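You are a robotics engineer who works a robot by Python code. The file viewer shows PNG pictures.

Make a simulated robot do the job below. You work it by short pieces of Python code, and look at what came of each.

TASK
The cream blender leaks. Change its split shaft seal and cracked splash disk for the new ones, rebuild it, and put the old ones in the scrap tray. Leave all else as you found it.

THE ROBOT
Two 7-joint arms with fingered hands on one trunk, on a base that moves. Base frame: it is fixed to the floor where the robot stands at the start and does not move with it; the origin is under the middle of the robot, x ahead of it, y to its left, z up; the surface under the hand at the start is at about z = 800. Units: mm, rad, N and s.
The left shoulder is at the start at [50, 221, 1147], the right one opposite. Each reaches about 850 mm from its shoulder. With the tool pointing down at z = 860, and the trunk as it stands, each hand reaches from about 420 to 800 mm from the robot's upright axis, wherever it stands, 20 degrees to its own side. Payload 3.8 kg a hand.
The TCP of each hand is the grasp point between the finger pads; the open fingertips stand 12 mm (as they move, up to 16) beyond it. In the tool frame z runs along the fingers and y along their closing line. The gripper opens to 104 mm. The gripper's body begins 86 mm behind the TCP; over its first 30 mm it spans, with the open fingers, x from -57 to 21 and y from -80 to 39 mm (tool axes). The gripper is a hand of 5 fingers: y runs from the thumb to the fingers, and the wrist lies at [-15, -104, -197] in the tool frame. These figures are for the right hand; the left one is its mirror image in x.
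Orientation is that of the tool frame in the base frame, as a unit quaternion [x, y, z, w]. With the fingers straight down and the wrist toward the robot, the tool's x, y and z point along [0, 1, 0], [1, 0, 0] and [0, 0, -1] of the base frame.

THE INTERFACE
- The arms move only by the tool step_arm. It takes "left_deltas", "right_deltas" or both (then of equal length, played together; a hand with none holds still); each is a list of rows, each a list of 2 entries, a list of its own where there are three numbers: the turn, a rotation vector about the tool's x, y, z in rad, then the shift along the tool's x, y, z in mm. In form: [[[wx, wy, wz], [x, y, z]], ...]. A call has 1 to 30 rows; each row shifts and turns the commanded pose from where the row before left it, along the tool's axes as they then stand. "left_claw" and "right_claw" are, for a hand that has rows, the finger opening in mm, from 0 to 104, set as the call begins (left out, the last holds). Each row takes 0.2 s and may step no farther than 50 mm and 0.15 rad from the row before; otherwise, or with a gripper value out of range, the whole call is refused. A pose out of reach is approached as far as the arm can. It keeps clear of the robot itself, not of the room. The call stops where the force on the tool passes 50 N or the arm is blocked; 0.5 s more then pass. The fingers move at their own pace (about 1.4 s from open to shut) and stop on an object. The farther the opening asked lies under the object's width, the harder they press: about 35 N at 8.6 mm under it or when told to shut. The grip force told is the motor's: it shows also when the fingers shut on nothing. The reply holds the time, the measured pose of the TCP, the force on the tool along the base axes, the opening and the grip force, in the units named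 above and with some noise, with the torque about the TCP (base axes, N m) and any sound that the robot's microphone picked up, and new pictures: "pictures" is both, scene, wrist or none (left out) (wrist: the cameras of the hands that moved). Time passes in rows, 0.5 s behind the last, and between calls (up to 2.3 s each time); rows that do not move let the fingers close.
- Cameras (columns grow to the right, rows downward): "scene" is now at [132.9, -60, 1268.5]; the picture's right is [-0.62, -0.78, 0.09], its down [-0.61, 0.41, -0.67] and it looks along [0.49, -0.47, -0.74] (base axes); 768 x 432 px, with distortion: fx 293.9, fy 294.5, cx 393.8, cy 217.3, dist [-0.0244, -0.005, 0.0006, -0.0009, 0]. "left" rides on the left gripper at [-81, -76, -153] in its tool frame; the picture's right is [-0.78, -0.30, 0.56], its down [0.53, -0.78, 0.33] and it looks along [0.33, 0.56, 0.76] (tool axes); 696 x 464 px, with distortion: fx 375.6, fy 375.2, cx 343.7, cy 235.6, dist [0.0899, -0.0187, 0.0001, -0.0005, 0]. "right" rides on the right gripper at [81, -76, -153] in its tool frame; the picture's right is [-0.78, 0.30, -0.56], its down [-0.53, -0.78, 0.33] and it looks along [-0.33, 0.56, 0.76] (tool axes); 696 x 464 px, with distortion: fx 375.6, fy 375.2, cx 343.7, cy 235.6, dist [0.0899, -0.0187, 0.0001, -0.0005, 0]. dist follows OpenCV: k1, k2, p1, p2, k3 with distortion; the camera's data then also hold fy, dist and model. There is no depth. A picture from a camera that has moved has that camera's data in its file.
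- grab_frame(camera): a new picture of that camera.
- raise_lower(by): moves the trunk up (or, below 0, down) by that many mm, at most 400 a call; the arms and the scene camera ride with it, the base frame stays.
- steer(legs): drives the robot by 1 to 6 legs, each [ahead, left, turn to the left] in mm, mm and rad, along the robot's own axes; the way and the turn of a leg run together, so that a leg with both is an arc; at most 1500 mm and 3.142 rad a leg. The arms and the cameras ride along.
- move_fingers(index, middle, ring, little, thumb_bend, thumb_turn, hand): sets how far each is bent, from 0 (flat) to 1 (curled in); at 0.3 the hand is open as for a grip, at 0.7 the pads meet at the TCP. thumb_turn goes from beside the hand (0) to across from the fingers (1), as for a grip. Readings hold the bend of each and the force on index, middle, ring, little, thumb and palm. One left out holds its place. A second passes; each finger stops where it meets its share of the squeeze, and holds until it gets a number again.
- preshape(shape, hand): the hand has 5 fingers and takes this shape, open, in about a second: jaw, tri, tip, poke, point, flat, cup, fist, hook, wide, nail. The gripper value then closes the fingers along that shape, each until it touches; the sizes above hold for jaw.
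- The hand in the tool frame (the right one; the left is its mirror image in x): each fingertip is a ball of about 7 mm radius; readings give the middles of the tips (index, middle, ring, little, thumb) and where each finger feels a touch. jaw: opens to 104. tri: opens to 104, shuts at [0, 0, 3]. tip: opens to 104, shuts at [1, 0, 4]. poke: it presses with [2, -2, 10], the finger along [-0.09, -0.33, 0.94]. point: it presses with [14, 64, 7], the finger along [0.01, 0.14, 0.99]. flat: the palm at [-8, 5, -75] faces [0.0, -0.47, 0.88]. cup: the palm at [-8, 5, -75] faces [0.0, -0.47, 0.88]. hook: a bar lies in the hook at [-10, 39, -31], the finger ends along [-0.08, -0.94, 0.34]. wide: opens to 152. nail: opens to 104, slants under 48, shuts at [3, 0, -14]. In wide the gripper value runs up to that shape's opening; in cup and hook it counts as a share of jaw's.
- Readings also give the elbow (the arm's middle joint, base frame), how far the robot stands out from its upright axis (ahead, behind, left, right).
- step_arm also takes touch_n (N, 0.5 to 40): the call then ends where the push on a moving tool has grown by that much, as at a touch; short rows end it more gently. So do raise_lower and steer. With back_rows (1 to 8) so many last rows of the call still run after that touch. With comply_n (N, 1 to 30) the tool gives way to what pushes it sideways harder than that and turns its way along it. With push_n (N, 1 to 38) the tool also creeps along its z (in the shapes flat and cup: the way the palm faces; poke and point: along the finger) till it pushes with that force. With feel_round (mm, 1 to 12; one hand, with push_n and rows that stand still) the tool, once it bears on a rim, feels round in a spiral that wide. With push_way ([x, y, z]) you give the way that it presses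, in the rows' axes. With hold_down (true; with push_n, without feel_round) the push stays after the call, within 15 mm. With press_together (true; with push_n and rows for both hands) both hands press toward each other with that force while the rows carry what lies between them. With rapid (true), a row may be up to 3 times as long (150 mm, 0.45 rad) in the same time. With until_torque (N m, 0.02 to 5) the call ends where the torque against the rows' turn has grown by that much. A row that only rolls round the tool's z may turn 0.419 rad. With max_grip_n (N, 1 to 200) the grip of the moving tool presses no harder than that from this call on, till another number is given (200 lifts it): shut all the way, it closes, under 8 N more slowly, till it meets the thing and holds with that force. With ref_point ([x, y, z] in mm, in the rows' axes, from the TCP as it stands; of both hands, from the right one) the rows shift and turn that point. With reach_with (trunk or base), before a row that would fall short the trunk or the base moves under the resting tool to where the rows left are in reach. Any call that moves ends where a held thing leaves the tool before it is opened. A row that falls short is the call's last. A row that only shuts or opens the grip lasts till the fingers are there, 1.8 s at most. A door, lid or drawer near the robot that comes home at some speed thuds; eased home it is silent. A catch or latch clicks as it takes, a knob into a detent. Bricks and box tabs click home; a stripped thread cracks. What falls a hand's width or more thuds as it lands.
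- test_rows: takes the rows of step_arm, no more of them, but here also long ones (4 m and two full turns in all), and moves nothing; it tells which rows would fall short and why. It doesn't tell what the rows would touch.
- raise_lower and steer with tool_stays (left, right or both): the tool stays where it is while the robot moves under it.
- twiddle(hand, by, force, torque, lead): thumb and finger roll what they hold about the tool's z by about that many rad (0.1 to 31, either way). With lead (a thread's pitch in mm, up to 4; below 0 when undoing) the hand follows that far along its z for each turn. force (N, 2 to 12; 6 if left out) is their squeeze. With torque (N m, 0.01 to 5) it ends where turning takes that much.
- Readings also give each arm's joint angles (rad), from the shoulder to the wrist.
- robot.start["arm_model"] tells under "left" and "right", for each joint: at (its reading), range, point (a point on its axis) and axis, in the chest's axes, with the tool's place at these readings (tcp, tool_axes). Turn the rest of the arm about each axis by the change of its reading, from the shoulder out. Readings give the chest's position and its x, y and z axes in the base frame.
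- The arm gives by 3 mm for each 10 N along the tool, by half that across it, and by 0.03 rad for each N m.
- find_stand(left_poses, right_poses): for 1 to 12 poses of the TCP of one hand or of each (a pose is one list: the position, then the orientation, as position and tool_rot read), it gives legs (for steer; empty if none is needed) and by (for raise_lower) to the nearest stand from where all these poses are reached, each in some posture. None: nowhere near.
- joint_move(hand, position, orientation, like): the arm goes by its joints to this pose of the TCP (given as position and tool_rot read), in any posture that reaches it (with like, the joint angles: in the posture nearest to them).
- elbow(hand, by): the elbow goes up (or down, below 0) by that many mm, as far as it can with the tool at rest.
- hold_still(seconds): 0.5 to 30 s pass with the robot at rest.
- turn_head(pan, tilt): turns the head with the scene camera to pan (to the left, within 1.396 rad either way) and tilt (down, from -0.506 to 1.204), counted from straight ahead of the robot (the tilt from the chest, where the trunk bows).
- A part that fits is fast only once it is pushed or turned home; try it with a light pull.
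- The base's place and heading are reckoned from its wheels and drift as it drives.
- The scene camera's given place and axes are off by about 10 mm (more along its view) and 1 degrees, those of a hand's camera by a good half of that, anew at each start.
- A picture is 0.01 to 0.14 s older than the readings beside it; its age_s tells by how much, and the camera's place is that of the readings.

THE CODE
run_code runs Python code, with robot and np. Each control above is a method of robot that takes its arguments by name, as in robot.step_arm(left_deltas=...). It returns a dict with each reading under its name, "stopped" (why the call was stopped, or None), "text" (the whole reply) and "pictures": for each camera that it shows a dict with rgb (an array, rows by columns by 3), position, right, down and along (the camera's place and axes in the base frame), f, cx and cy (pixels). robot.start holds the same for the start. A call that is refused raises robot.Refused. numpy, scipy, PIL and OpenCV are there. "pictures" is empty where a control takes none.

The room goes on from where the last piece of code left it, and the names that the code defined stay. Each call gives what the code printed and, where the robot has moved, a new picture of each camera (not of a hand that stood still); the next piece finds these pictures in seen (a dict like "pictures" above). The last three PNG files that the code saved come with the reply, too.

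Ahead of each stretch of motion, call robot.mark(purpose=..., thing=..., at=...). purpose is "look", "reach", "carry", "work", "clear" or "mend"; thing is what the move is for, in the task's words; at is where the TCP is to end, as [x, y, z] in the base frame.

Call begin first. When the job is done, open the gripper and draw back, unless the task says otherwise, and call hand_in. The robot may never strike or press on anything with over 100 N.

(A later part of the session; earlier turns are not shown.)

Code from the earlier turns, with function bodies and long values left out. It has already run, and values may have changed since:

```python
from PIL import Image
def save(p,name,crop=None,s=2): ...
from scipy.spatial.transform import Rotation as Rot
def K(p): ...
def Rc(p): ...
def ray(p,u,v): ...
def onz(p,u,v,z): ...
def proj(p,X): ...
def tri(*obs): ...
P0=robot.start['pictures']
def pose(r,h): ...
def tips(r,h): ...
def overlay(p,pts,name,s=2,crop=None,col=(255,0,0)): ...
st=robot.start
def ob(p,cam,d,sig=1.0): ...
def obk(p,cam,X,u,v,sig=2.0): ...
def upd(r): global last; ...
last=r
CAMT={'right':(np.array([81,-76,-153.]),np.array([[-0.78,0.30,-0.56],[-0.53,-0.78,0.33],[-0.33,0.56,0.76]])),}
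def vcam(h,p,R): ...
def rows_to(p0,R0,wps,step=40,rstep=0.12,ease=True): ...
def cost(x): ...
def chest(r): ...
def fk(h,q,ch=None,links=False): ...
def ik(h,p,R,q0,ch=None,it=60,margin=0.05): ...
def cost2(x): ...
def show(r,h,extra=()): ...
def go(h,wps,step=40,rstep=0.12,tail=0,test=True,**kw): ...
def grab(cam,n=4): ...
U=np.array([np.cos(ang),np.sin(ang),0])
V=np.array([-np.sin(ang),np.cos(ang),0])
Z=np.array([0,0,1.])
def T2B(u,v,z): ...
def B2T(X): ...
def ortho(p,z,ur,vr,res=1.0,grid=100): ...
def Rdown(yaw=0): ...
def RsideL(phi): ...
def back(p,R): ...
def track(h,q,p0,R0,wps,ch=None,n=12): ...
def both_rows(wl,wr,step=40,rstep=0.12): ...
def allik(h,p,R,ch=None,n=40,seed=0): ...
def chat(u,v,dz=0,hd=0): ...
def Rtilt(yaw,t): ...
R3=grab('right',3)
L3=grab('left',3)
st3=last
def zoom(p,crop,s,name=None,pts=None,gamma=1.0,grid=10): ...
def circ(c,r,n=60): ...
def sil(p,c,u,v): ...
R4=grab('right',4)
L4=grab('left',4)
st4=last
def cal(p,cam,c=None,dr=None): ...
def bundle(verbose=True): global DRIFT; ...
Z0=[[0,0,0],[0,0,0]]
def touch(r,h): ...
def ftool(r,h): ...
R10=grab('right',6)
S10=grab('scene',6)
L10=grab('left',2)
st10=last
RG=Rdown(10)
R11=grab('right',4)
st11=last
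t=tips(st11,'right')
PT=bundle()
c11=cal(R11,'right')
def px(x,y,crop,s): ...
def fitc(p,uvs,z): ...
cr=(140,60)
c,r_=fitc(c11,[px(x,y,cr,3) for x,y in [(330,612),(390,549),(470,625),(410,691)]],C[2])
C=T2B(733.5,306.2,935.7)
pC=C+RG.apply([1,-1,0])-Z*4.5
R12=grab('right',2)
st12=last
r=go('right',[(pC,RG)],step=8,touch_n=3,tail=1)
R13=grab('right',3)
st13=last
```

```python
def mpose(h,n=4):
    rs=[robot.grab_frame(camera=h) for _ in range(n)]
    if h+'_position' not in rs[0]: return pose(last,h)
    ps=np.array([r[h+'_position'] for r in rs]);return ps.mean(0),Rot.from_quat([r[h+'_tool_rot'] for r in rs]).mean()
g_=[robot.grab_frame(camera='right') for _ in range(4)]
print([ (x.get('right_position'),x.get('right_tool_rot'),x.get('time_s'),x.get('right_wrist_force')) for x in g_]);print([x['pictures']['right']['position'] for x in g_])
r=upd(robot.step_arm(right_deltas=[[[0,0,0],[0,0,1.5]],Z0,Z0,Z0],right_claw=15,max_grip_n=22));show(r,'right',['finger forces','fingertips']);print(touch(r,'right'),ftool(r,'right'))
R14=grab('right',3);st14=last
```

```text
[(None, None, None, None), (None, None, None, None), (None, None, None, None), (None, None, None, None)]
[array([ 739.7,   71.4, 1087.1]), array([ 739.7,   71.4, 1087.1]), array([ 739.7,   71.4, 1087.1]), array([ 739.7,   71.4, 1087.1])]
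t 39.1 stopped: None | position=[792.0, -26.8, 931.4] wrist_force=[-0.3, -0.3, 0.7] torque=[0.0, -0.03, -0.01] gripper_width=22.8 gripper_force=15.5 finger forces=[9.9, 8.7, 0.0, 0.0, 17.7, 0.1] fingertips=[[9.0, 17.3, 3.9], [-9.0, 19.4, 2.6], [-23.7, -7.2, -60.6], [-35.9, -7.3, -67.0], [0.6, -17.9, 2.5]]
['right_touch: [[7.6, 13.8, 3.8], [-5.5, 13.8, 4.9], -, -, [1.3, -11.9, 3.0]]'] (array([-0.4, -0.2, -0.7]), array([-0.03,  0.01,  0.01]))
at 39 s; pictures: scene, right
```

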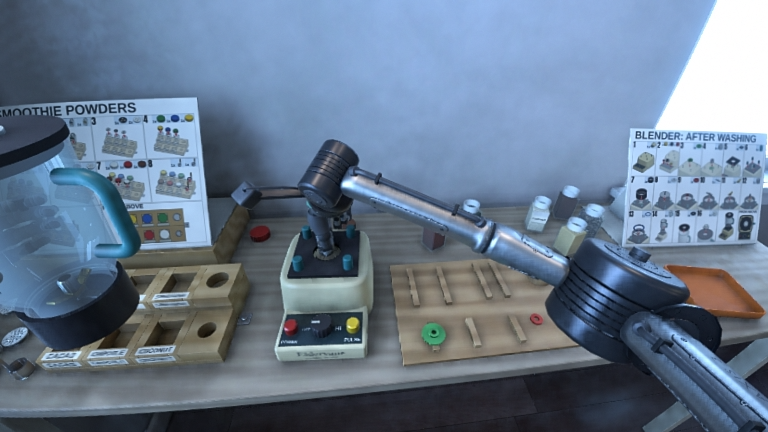

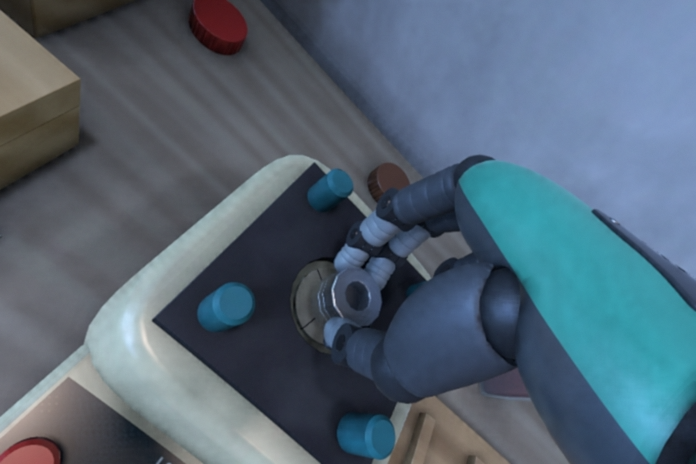

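```python
L_=[]
for s_,p_ in ((st,P0['right']),(st3,R3),(st4,R4),(st10,R10),(st11,R11),(st12,R12),(st13,R13),(st14,R14)):
    p,R=pose(s_,'right');d=R.inv().apply(p_['position']-p);L_.append((d,R.inv().apply(Rc(p_))));print(p,p_['position'],d,R.inv().apply(p_['along'])*100, fk('right',s_['right_joint angles'],chest(s_))[0])
print(robot.grab_frame(camera='right').keys())
print(repr(R14['along']*1000),last['right_tool_rot'])
```

```text
[ 384.2 -387.8  957.6] [ 308.4 -306.4 1109.8] [  81.4   -76.23 -151.98] [-33.42  55.6   76.1 ] [ 384.5  -388.64  957.85]
[ 461.5 -167.3 1009.5] [ 353.9 -144.8 1163.7] [  79.9   -76.18 -153.87] [-33.28  55.72  76.07] [ 461.18 -167.45 1010.18]
[ 583.6 -167.4 1009.6] [ 493.5  -99.7 1163.1] [  82.66  -77.08 -153.26] [-33.39  55.51  76.18] [ 582.09 -167.02 1009.04]
[ 583.2 -166.2 1007.9] [ 495.2 -100.  1163.7] [  80.81  -75.29 -155.57] [-33.31  55.56  76.18] [ 584.   -167.31 1010.39]
[769.6 -51.9 988.6] [ 716.    47.7 1141.6] [  82.5   -76.79 -153.3 ] [-33.54  55.73  75.95] [768.43 -51.58 987.66]
[793.1 -24.2 953.7] [ 739.2   72.7 1107.6] [  80.08  -76.76 -153.87] [-33.49  55.57  76.09] [792.2  -25.1  955.22]
[793.9 -25.6 933.4] [ 739.7   71.4 1087.1] [  80.26  -76.78 -153.73] [-33.26  55.81  76.02] [792.86 -25.82 932.79]
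[792.  -26.8 931.4] [ 738.    71.5 1084.6] [  81.62  -76.99 -153.17] [-33.39  55.63  76.09] [792.14 -26.75 932.09]
dict_keys(['stopped', 'text', 'taken', 'pictures'])
array([ 454.6, -463.2, -760.7]) [0.792, 0.611, 0.001, 0.0]
at 39 s; pictures: none, as the robot has not moved
```

```python
CAMT['right']=(np.mean([a for a,b in L_],0),np.mean([b for a,b in L_],0))
LL=[]
for s_,p_ in ((st,P0['left']),(st3,L3),(st4,L4),(st10,L10)):
    p,R=pose(s_,'left');LL.append((R.inv().apply(p_['position']-p),R.inv().apply(Rc(p_))))
m=np.array([-1,1,1]);print(np.mean([a for a,b in LL],0),CAMT['right'][0])
CAMT['left']=((np.sum([a for a,b in LL],0)+8*CAMT['right'][0]*m)/12,np.mean([b for a,b in LL],0))
def cpose(p,h):
    R=Rot.from_matrix(Rc(p).T@CAMT[h][1]);return np.array(p['position'])-R.apply(CAMT[h][0]),R
def now(h): return cpose(robot.grab_frame(camera=h)['pictures'][h],h)
def show(r,h,extra=()):
    p,R=now(h)
    print('t',r['time_s'],'stopped:',r['stopped'],'| T',B2T(p).round(1),'F',B2T(r[h+'_wrist_force']).round(1),'M',B2T(r[h+'_torque']).round(2),'w',r[h+'_gripper_width'],'g',r[h+'_gripper_force'],' '.join(f"{k}={r.get(h+'_'+k)}" for k in extra))
    known=('time_s','left_','right_','trunk','robot x','stands','chest','head','right joints','left joints')
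    for l in r['text'].split('\n'):
        if not l.startswith(known) and l.strip() and l!=r['stopped']: print('   >',l)
def go(h,wps,step=40,rstep=0.12,tail=0,test=True,ex=(),**kw):
    p,R=now(h)
    rows=rows_to(p,R,wps,step,rstep)+[Z0]*tail
    assert len(rows)<=30,len(rows)
    if 'claw' in kw: kw[h+'_claw']=kw.pop('claw')
    if test:
        t=robot.test_rows(**{h+'_deltas':rows})
        if 'would fall short' in t['text']: print(t['text']); raise RuntimeError('short')
    r=upd(robot.step_arm(**{h+'_deltas':rows},**kw)); show(r,h,ex); return r
pC0,RC0=now('right');print(B2T(pC0),(RG.inv()*RC0).as_rotvec())
robot.mark(purpose='work',thing='drive coupling',at=list(pC0+Z*30))
r=go('right',[(pC0+Z*10,RC0)],step=2.5,touch_n=16,tail=2,ex=['finger forces'])
R15=grab('right',3)
Image.fromarray(np.hstack([zoom(R14,(270,220,420,370),5,gamma=.7),zoom(R15,(270,220,420,370),5,gamma=.7)])).save('a.png')
```

```text
[ -81.91  -75.82 -152.94] [  81.15  -76.51 -153.59]
[730.8  305.51 931.03] [-0. -0. -0.]
t 40.9 stopped: stopped in row 6 (right hand): the force on the tool changed by as much as was asked; the commanded pose now lies on the row's line, as far along as the tool got | T [731.3 305.9 934.4] F [ 0.7  0.2 -5.5] M [-0.03 -0.12 -0.02] w 18.3 g 13.6 finger forces=[6.4, 7.0, 0.0, 0.0, 11.1, 0.0]
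at 41 s; pictures: scene, right, a.png
```

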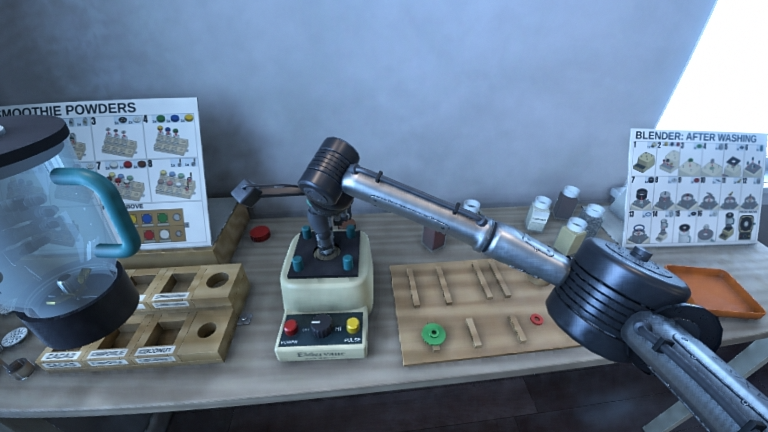

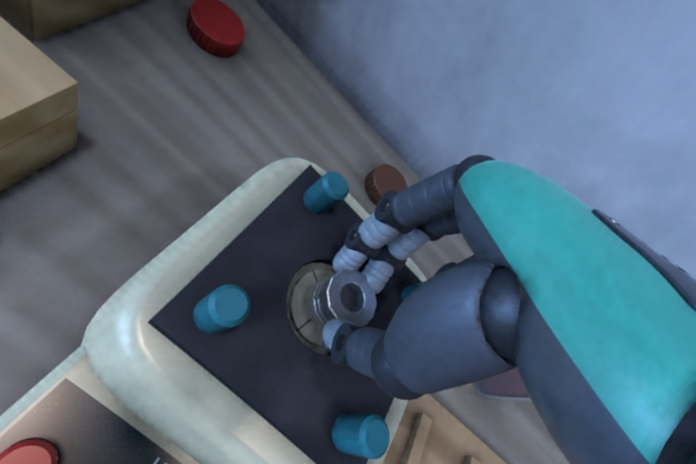

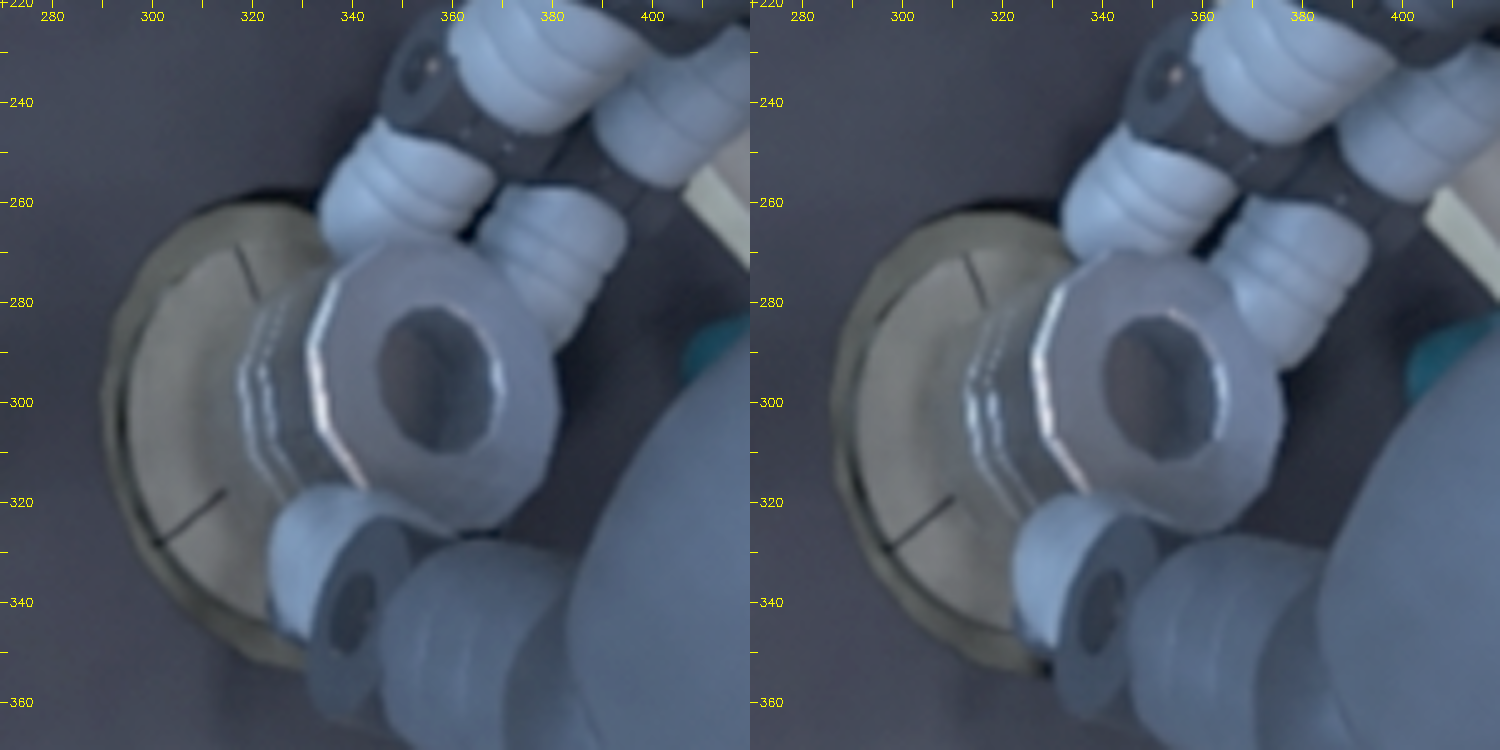

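```python
r=go('right',[(pC0+Z*1,RC0)],step=2,tail=1,claw=0,max_grip_n=28,ex=['finger forces','fingertips'])
print([l for l in r['text'].split('\n') if 'allow' in l], r['right_joint angles'])
R16=grab('right',2)
r=upd(robot.step_arm(right_deltas=[[[0,0,-0.05],[0,0,0]]]*7+[Z0]*2,until_torque=0.3,ref_point=[0.5,1,0]));show(r,'right',['finger forces','fingertips'])
print((RC0.inv()*now('right')[1]).as_rotvec())
R17=grab('right',3)
Image.fromarray(np.hstack([zoom(R16,(270,220,420,370),5,gamma=.7),zoom(R17,(270,220,420,370),5,gamma=.7)])).save('a.png')
```

```text
t 41.6 stopped: None | T [732.3 304.6 933.9] F [1.6 1.3 0. ] M [-0.02 -0.16  0.  ] w 16.8 g 28.5 finger forces=[12.8, 14.3, 0.0, 0.1, 24.1, 0.0] fingertips=[[11.2, 16.7, 4.2], [-8.9, 16.6, 4.5], [-24.7, -5.3, -65.8], [-37.0, -5.2, -70.8], [0.5, -17.0, 3.3]]
["right joints allow a turn about the tool's z of: [1.396, -1.745]"] [1.398, 0.251, -1.215, 1.478, 0.705, -1.41, 0.937]
t 43.7 stopped: None | T [732.2 303.5 932.8] F [ 2.2  1.4 -2.1] M [ 0.04 -0.14 -0.04] w 17.0 g 28.2 finger forces=[15.1, 13.4, 0.0, 0.1, 23.9, 0.0] fingertips=[[9.6, 18.5, 4.7], [-9.8, 17.4, 4.2], [-24.7, -5.3, -65.8], [-37.0, -5.2, -70.8], [1.8, -17.0, 3.2]]
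[-0.   -0.   -0.35]
at 44 s; pictures: scene, right, a.png
```

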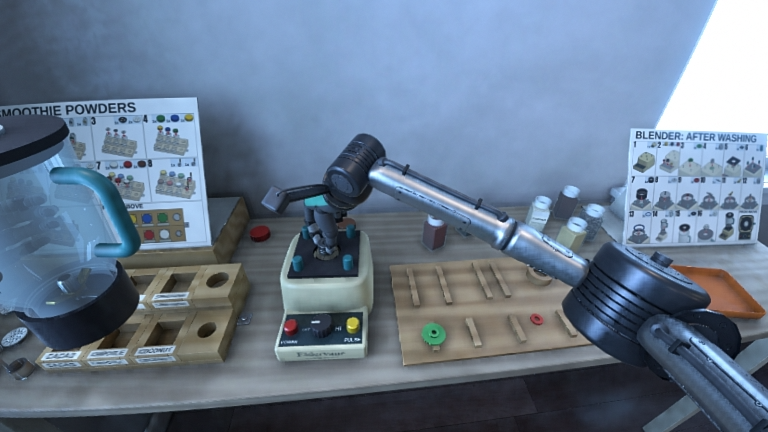

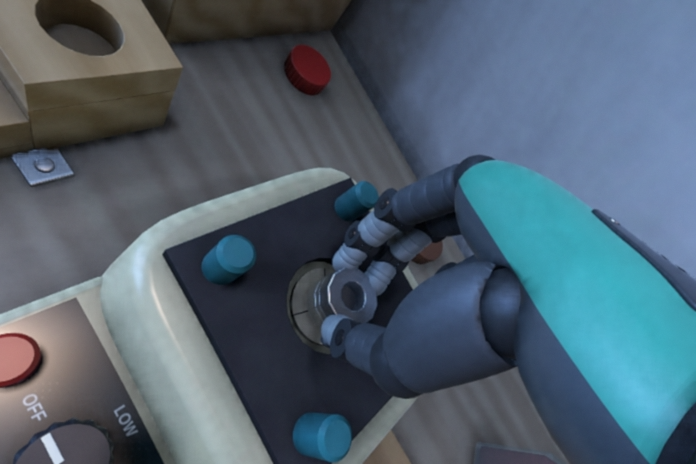

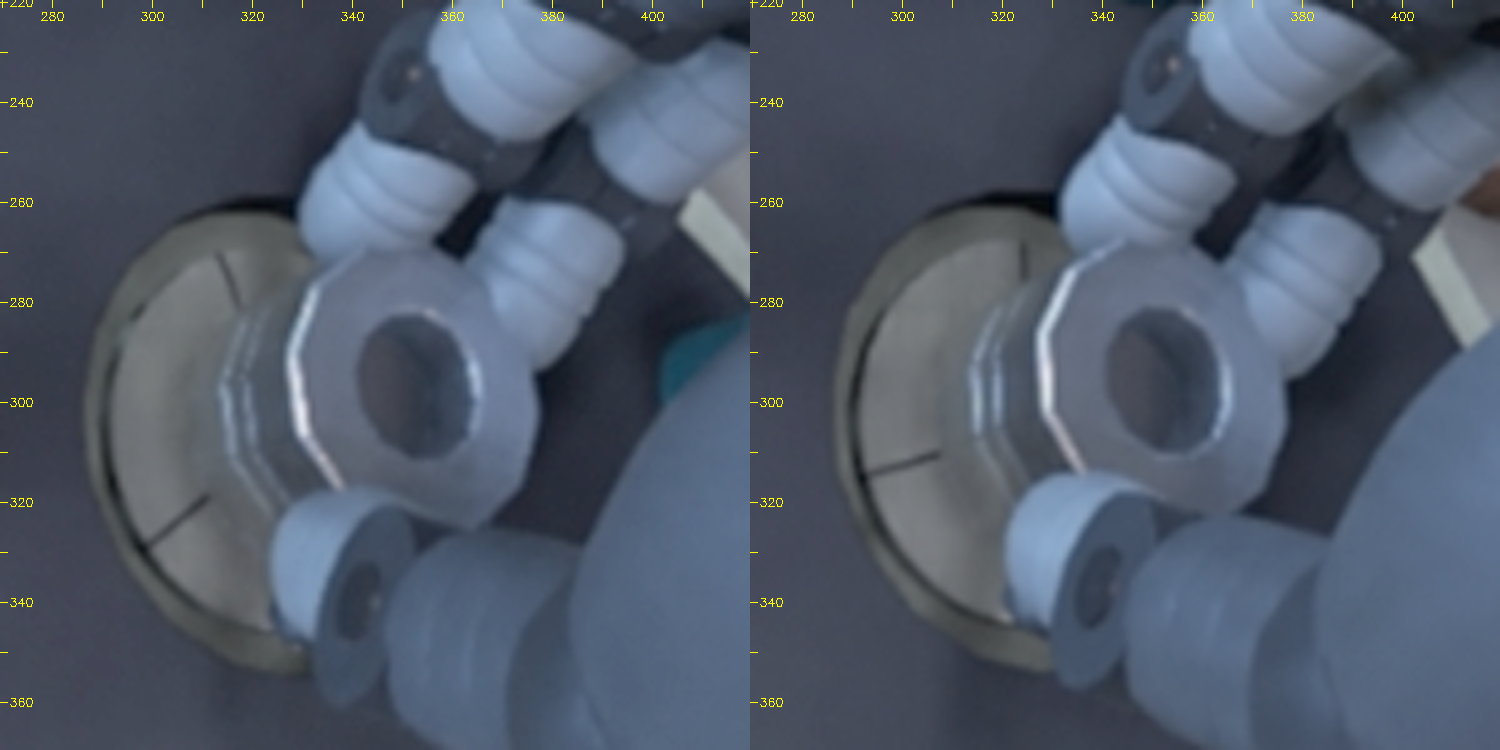

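```python
r=upd(robot.step_arm(right_deltas=[[[0,0,-0.2],[0,0,-0.1]]]*6+[Z0]*2,until_torque=0.3,ref_point=[0.5,0.5,0]));show(r,'right',['finger forces','fingertips','joint angles'])
print((RC0.inv()*now('right')[1]).as_rotvec(),[l for l in r['text'].split('\n') if 'allow' in l])
R18=grab('right',3)
p,R=now('right')
r=go('right',[(p+Z*4,R)],step=1.4,touch_n=4,tail=2,ex=['finger forces'])
R19=grab('right',3)
Image.fromarray(np.hstack([zoom(R18,(270,220,420,370),5,gamma=.7),zoom(R19,(270,220,420,370),5,gamma=.7)])).save('a.png')
```

```text
t 45.4 stopped: None | T [733.7 304.9 934.3] F [4.  1.9 0.4] M [ 0.18 -0.1  -0.01] w 16.8 g 27.8 finger forces=[13.3, 17.2, 0.0, 0.1, 25.2, 0.0] fingertips=[[9.9, 16.4, 3.6], [-9.8, 17.4, 4.2], [-24.7, -5.3, -65.8], [-37.0, -5.2, -70.8], [1.0, -17.2, 2.3]] joint angles=[1.468, 0.066, -1.007, 0.771, 1.587, -1.461, -1.121]
[-0.    0.   -1.55] ["right joints allow a turn about the tool's z of: [2.967, -0.175]"]
t 46.6 stopped: stopped in row 3 (right hand): the force on the tool changed by as much as was asked; the commanded pose now lies on the row's line, as far along as the tool got | T [733.3 305.5 934.5] F [ 0.8  0.4 -1.4] M [ 0.17  0.   -0.01] w 16.6 g 28.3 finger forces=[14.6, 15.0, 0.1, 0.0, 26.3, 0.1]
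at 47 s; pictures: scene, right, a.png
```

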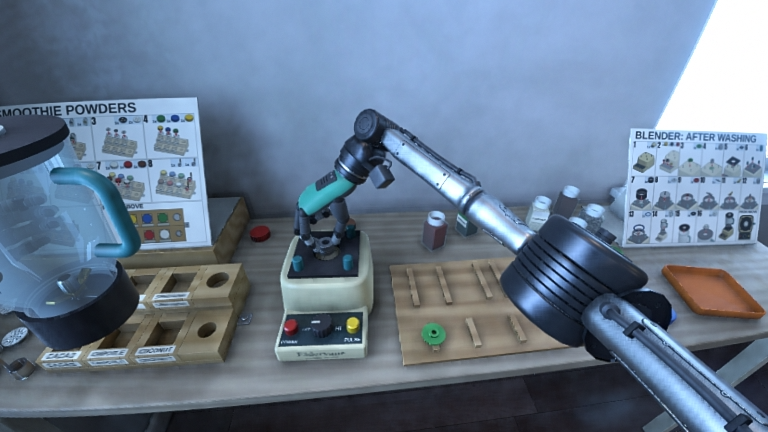

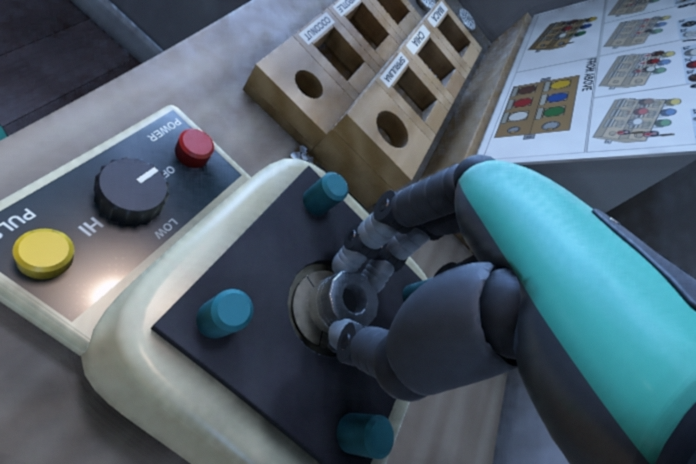

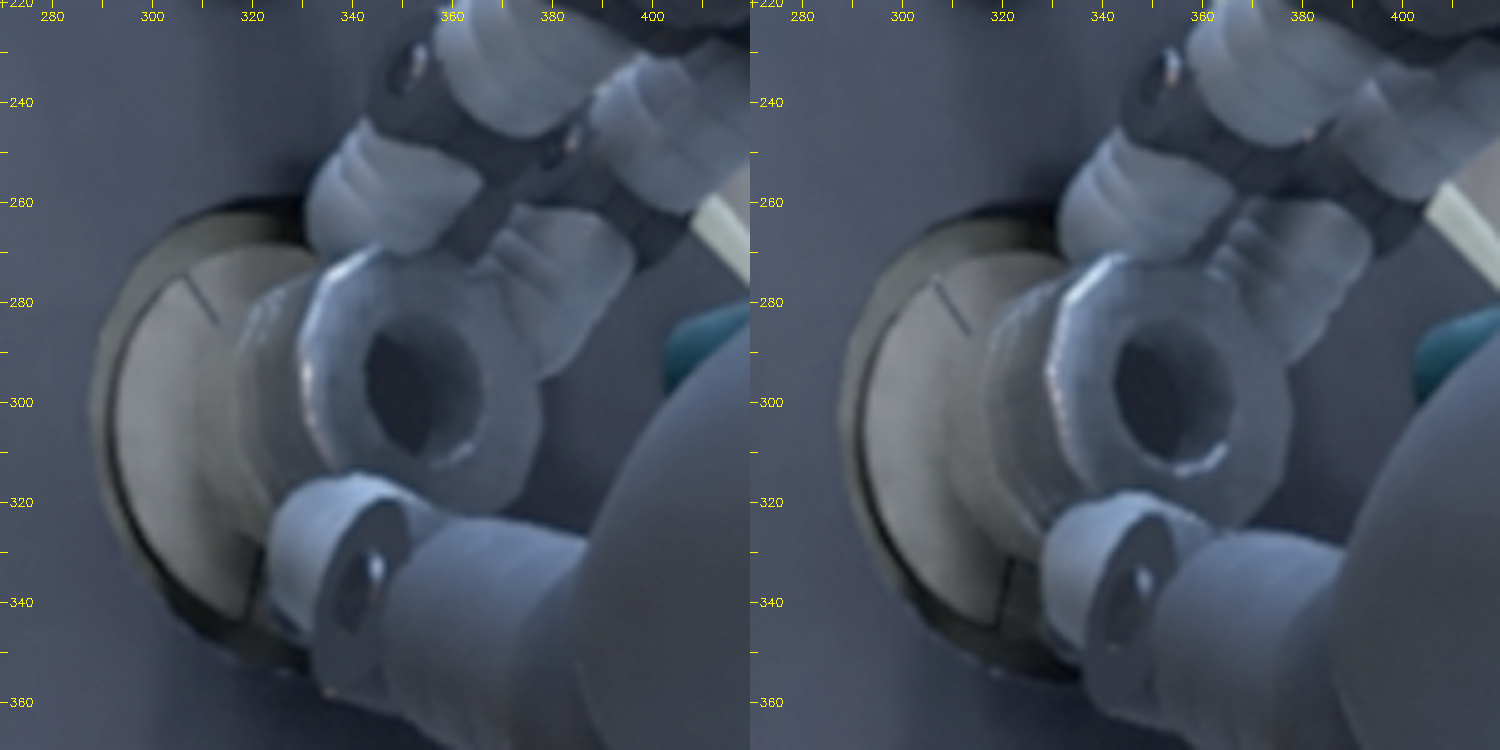

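```python
p,R=now('right');pCax=p+R.apply([0.5,0.5,0]);print(B2T(pCax))
r=upd(robot.preshape(shape='tip',hand='right'));show(r,'right',['fingertips'])
r=go('right',[(np.r_[(pCax-R.apply([1,0,0]))[:2],931.0],R)],step=2,tail=3,claw=38,ex=['fingertips'])
R20=grab('right',2)
r=upd(robot.twiddle(hand='right',by=-12.5,force=7,lead=-1.25));show(r,'right',['fingertips','finger forces'])
R21=grab('right',3);S21=grab('scene',3)
Image.fromarray(np.hstack([zoom(R20,(270,220,420,370),4,gamma=.7),zoom(R21,(270,220,420,370),4,gamma=.7),zoom(S21,(285,205,360,280),8,gamma=.7)])).save('a.png')
```

```text
[732.71 305.94 934.48]
t 47.5 stopped: None | T [732.2 303.  934.8] F [ 0.3 -0.1  0. ] M [ 0.01 -0.   -0.03] w 91.8 g 0.0 fingertips=[[0.3, 57.0, 2.9], [-9.4, -3.1, -44.3], [-25.2, -6.4, -57.6], [-35.8, -9.1, -63.1], [-0.1, -58.6, 1.9]]
t 49.9 stopped: None | T [733.9 304.8 931.3] F [0.  0.4 0.3] M [-0.03 -0.    0.03] w 38.9 g 0.0 fingertips=[[0.0, 26.3, 3.9], [-8.6, -3.5, -47.0], [-25.4, -6.8, -54.7], [-36.4, -9.5, -62.5], [0.4, -27.2, 2.8]]
t 122.6 stopped: None | T [732.4 307.5 937.8] F [0.8 0.  0.2] M [ 0.02 -0.    0.  ] w 33.7 g 0.0 fingertips=[[-0.7, 25.1, 5.0], [-9.1, -4.0, -48.0], [-25.4, -6.8, -54.7], [-36.1, -7.4, -61.6], [0.4, -27.2, 2.8]] finger forces=[0.0, 0.0, 0.1, 0.0, 0.0, 0.0]
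   > fingers rolled: -9.25
   > strokes: 7
at 123 s; pictures: scene, right, a.png
```

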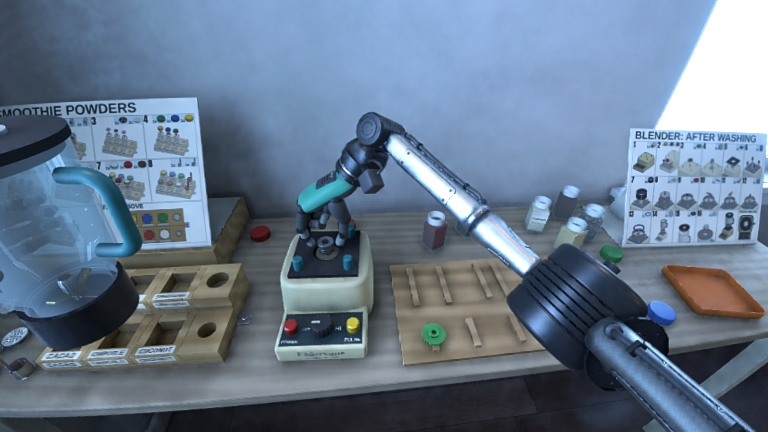

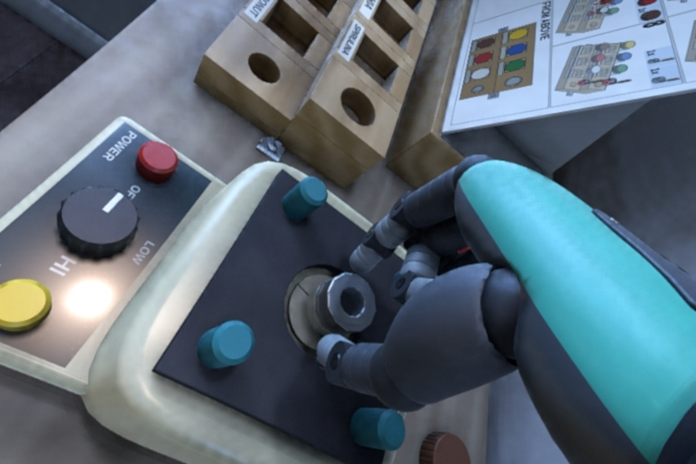

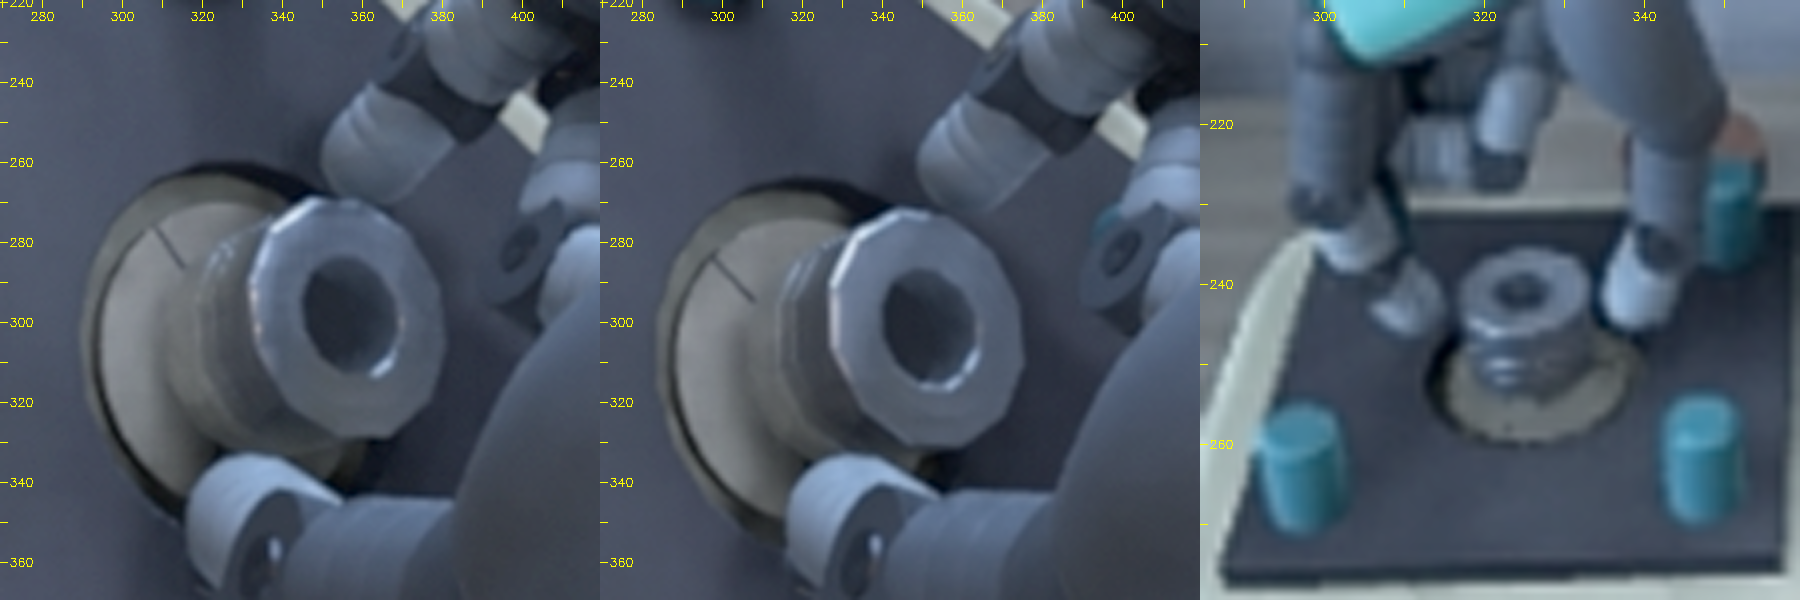

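```python
print(last['text'])
print([k for k in last.keys()])
c21=cal(R21,'right');c20=cal(R20,'right');print((RC0.inv()*now('right')[1]).as_rotvec())
def hz(p,u,v,c):  # height at which the ray passes the vertical axis c
    return sil(p,c,u,v)
print(hz(c20,*px(348,316,(270,220),4),C),hz(c21,*px(330,330,(270,220),4),C),hz(cal(R13,'right'),*px(487,496,(260,200),5),C))
print(hz(cal(S10,'scene'),324.9,241.75,C),hz(cal(S21,'scene'),*px(322,291,(285,205),8),C))
```

```text
time_s: 122.6
left_position: [769.9, 298.9, 1103.6]
left_tool_rot: [0.511, 0.488, -0.511, 0.49]
left_wrist_force: [0.6, 0.5, -8.3]
left_mean force: [0.16, 0.02, -7.72]
left_torque: [0.09, -0.02, 0.0]
left_gripper_width: 116.0
left_gripper_force: 29.9
left_shape: wide
left_bend: [0.27, 0.27, 0.27, 0.31, 0.18, 0.97]
left_finger forces: [15.5, 8.2, 5.3, 7.1, 33.0, 0.0]
left_fingertips: [[-5.4, 66.1, -1.9], [11.6, 64.7, -0.7], [29.2, 63.6, -2.5], [43.8, 56.5, -19.7], [0.8, -67.3, -2.0]]
left_touch: [[-6.2, 61.0, -3.1], [11.8, 60.1, 0.3], [28.1, 59.2, -3.1], [43.9, 51.8, -22.8], [0.8, -62.5, -2.4]]
left_joint angles: [-0.068, 0.48, 0.784, 2.187, 1.726, -1.049, 0.829]
left_elbow: [406.0, 510.8, 897.5]
right_position: [792.7, -26.6, 938.2]
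right_tool_rot: [0.228, 0.974, 0.004, 0.004]
right_wrist_force: [0.7, -0.3, 0.2]
right_mean force: [0.27, 0.02, -0.24]
right_torque: [0.02, -0.01, 0.0]
right_gripper_width: 33.7
right_gripper_force: 0.0
right_shape: tip
right_bend: [0.55, 0.93, 0.95, 0.96, 0.56, 1.0]
right_finger forces: [0.0, 0.0, 0.1, 0.0, 0.0, 0.0]
right_fingertips: [[-0.7, 25.1, 5.0], [-9.1, -4.0, -48.0], [-25.4, -6.8, -54.7], [-36.1, -7.4, -61.6], [0.4, -27.2, 2.8]]
right_joint angles: [1.342, 0.093, -0.829, 0.967, 1.347, -1.447, -0.88]
right_elbow: [440.8, -165.9, 1059.4]
trunk travel left (down, up): [-224.0, 232.0]
robot x, y, heading: [231.3, 177.9, -0.433]
stands out: [658.0, 382.0, 540.0, 330.0]
chest position: [243.6, 172.9, 1151.2]
chest axes: [[0.9001, -0.4117, -0.1426], [0.4159, 0.9094, -0.0006], [0.1299, -0.0588, 0.9898]]
head pan, tilt: [-0.12, 0.499]
fingers rolled: -9.25
strokes: 7
['stopped', 'text', 'time_s', 'left_position', 'left_tool_rot', 'left_wrist_force', 'left_mean force', 'left_torque', 'left_gripper_width', 'left_gripper_force', 'left_shape', 'left_bend', 'left_finger forces', 'left_fingertips', 'left_touch', 'left_joint angles', 'left_elbow', 'right_position', 'right_tool_rot', 'right_wrist_force', 'right_mean force', 'right_torque', 'right_gripper_width', 'right_gripper_force', 'right_shape', 'right_bend', 'right_finger forces', 'right_fingertips', 'right_joint angles', 'right_elbow', 'trunk travel left (down, up)', 'robot x, y, heading', 'stands out', 'chest position', 'chest axes', 'head pan, tilt', 'fingers rolled', 'strokes', 'pictures']
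[-0.01  0.   -1.36]
(np.float64(1.9), np.float64(933.7)) (np.float64(0.0), np.float64(936.8)) (np.float64(1.2), np.float64(936.3))
(np.float64(0.2), np.float64(934.2)) (np.float64(0.2), np.float64(936.8))
at 123 s; pictures: none, as the robot has not moved
```

```python
p,R=now('right')
CA=T2B(732.7,305.7,0)
r=go('right',[(CA+Z*933,R)],step=2.5,tail=0)
r=upd(robot.twiddle(hand='right',by=-12.5,force=7,lead=-1.5));show(r,'right',['fingertips','finger forces'])
R22=grab('right',3);S22=grab('scene',3)
Image.fromarray(np.hstack([zoom(R22,(270,220,420,370),4,gamma=.7),zoom(S22,(285,205,360,280),8,gamma=.7)])).save('a.png')
```

```text
t 123.4 stopped: None | T [733.9 303.8 933.7] F [-0.4 -0.5 -0.6] M [-0.02  0.    0.02] w 33.9 g 0.0 
t 193.9 stopped: None | T [732.4 305.2 939.5] F [-0.6 -0.4 -0.3] M [ 0.02  0.02 -0.02] w 28.5 g 0.1 fingertips=[[-0.6, 22.7, 4.8], [-8.4, -3.8, -48.1], [-25.5, -6.9, -55.8], [-36.1, -7.4, -61.6], [0.3, -24.1, 2.8]] finger forces=[0.0, 0.0, 0.1, 0.1, 0.0, 0.1]
   > fingers rolled: -9.425
   > strokes: 7
at 194 s; pictures: scene, right, a.png
```

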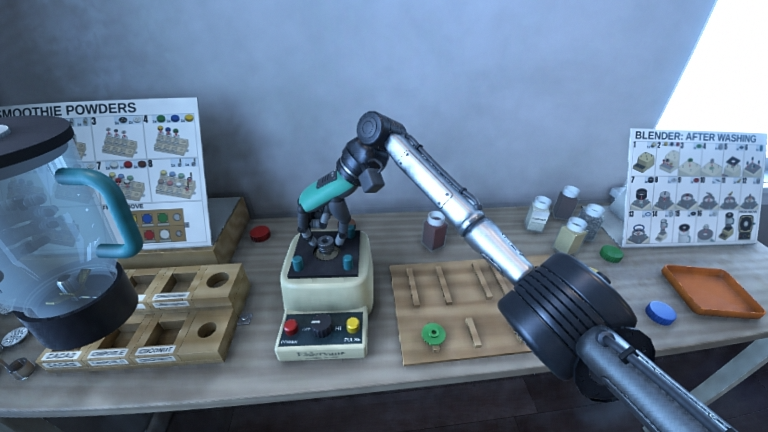

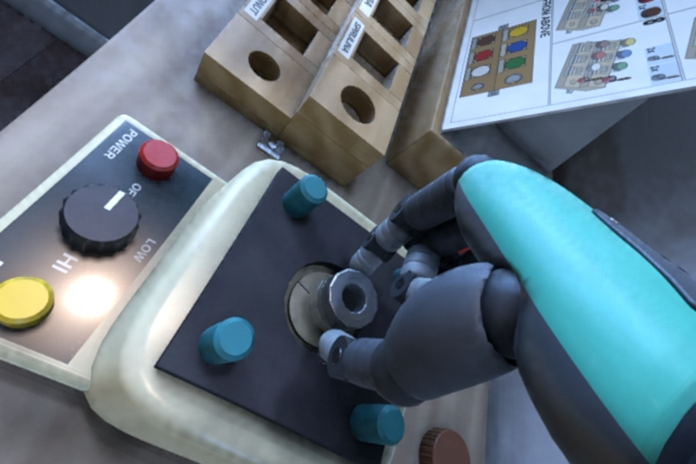

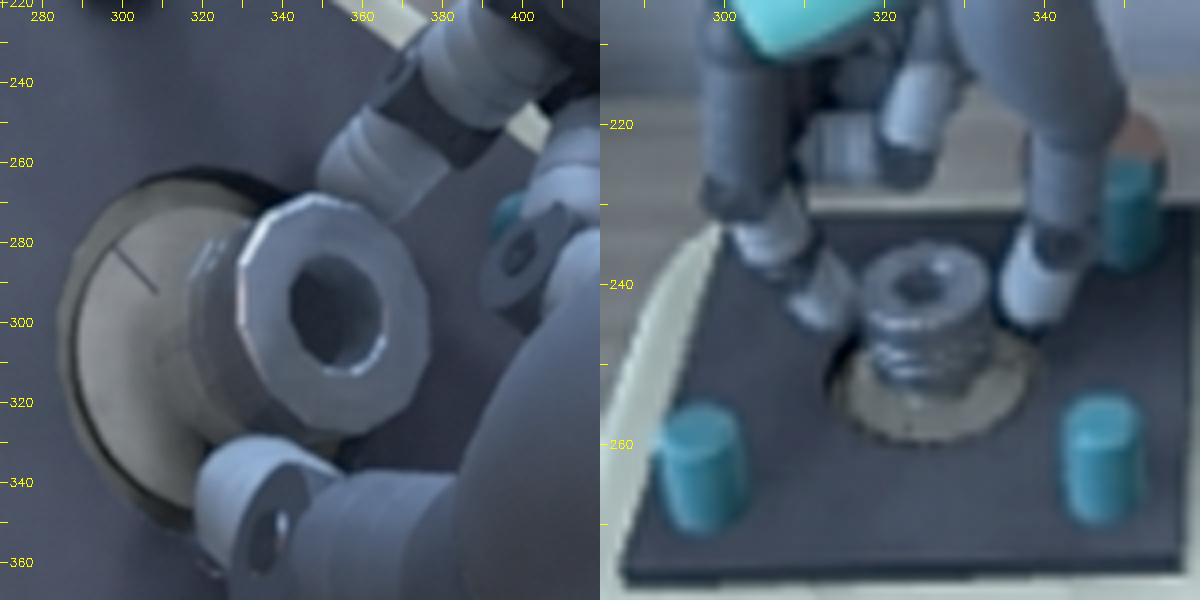

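```python
c22=cal(R22,'right')
print(hz(c22,*px(336,314,(270,220),4),C),hz(cal(S22,'scene'),*px(326,286,(285,205),8),C))
print((RC0.inv()*now('right')[1]).as_rotvec(),last['right_joint angles'])
```

```text
(np.float64(0.1), np.float64(938.8)) (np.float64(0.9), np.float64(938.1))
[-0.01 -0.   -1.36] [1.302, 0.054, -0.723, 0.97, 1.237, -1.501, -0.888]
at 194 s; pictures: none, as the robot has not moved
```

```python
p,R=now('right')
r=go('right',[(CA+Z*935.5,R)],step=2.5,tail=0)
r=upd(robot.twiddle(hand='right',by=-12.5,force=7,lead=-1.4));show(r,'right',['fingertips','finger forces'])
R22=grab('right',3);S22=grab('scene',3)
Image.fromarray(np.hstack([zoom(R22,(270,220,420,370),4,gamma=.7),zoom(S22,(285,205,360,280),8,gamma=.7)])).save('a.png')
```

```text
t 194.6 stopped: None | T [733.7 304.4 935.1] F [-0.4 -0.4 -0.3] M [ 0.   -0.03  0.  ] w 28.5 g 0.2 
t 230.9 stopped: it has come off its thread and is still held | T [732.8 307.1 941.8] F [ 0.2  1.  -0.1] M [0.05 0.   0.01] w 22.9 g 6.9 fingertips=[[0.3, 18.9, 3.5], [-8.1, -3.3, -58.9], [-24.8, -5.2, -64.5], [-37.0, -5.3, -70.1], [0.3, -20.2, 3.2]] finger forces=[6.6, 0.0, 0.1, 0.0, 6.5, 0.0]
   > fingers rolled: -5.236
   > strokes: 4
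   > stopped: it has come off its thread and is still held
at 231 s; pictures: scene, right, a.png
```

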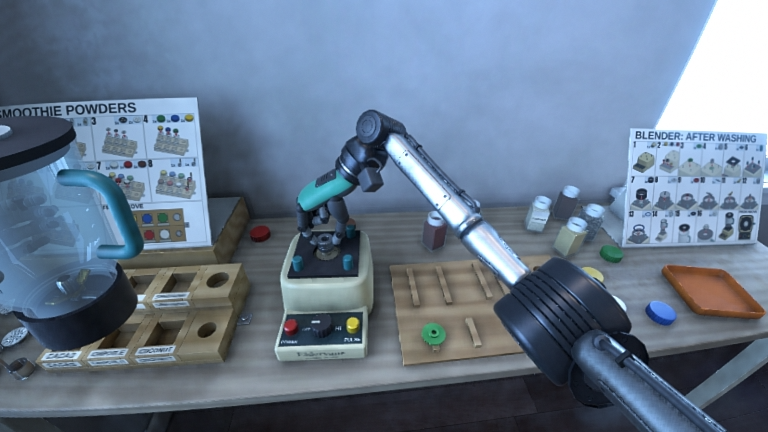

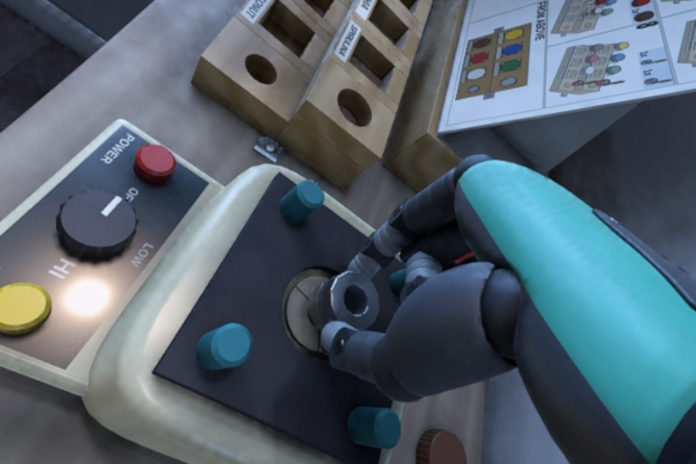

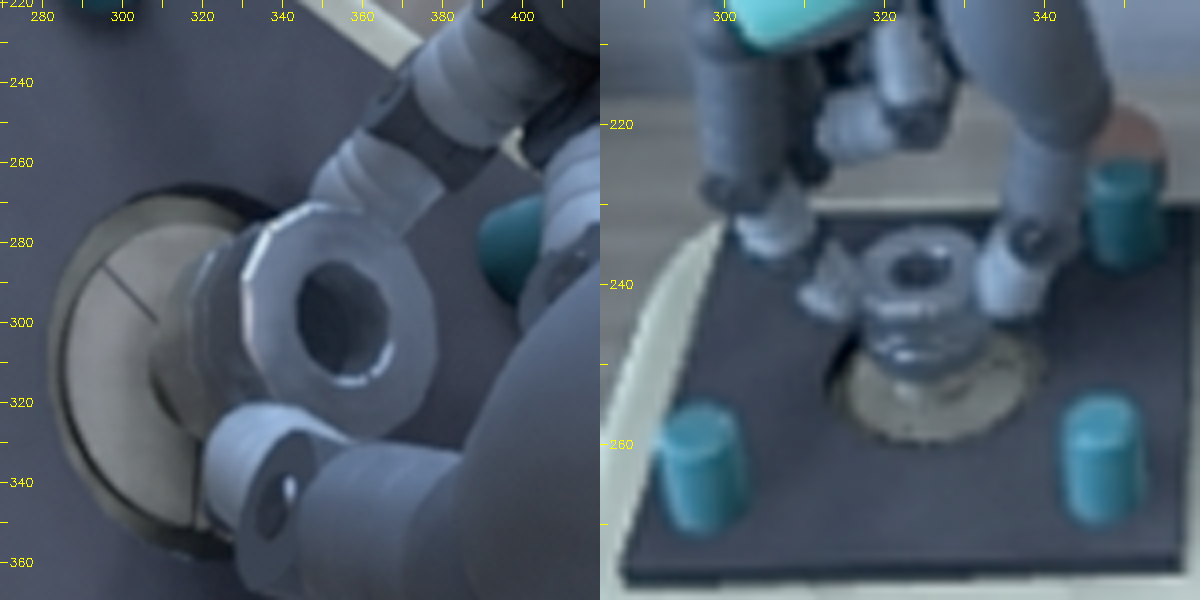

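```python
pCoff,RCoff=now('right');RCheld=R22
pCb=T2B(722,108,824);RB=Rdown(12)
robot.mark(purpose='carry',thing='drive coupling',at=list(pCb))
r=go('right',[(pCoff+Z*30,RCoff)],step=12,max_grip_n=10,claw=10)
R23=grab('right',3);S23=grab('scene',4)
r=go('right',[(T2B(728,215,972),Rdown(55)),(T2B(722,125,900),Rdown(20)),(pCb+Z*18,RB)],step=30,ex=['joint angles'])
R24=grab('right',3);S24=grab('scene',6)
Image.fromarray(np.hstack([zoom(R23,(220,220,420,420),4,gamma=.7),zoom(S24,(285,205,365,285),10,gamma=.7)])).save('a.png')
zoom(R24,(200,180,450,430),4,'b.png',gamma=.8);
```

```text
t 231.7 stopped: None | T [732.8 305.6 972.9] F [ 0.4 -0.1 -1. ] M [-0.01  0.   -0.04] w 23.4 g 10.0 
t 235.0 stopped: None | T [720.6 106.  841.9] F [-0.6 -0.4 -0.4] M [-0.   -0.01  0.02] w 23.2 g 9.6 joint angles=[0.717, 0.506, -0.543, 1.733, 0.508, -1.347, 0.367]
at 235 s; pictures: scene, right, a.png, b.png
```

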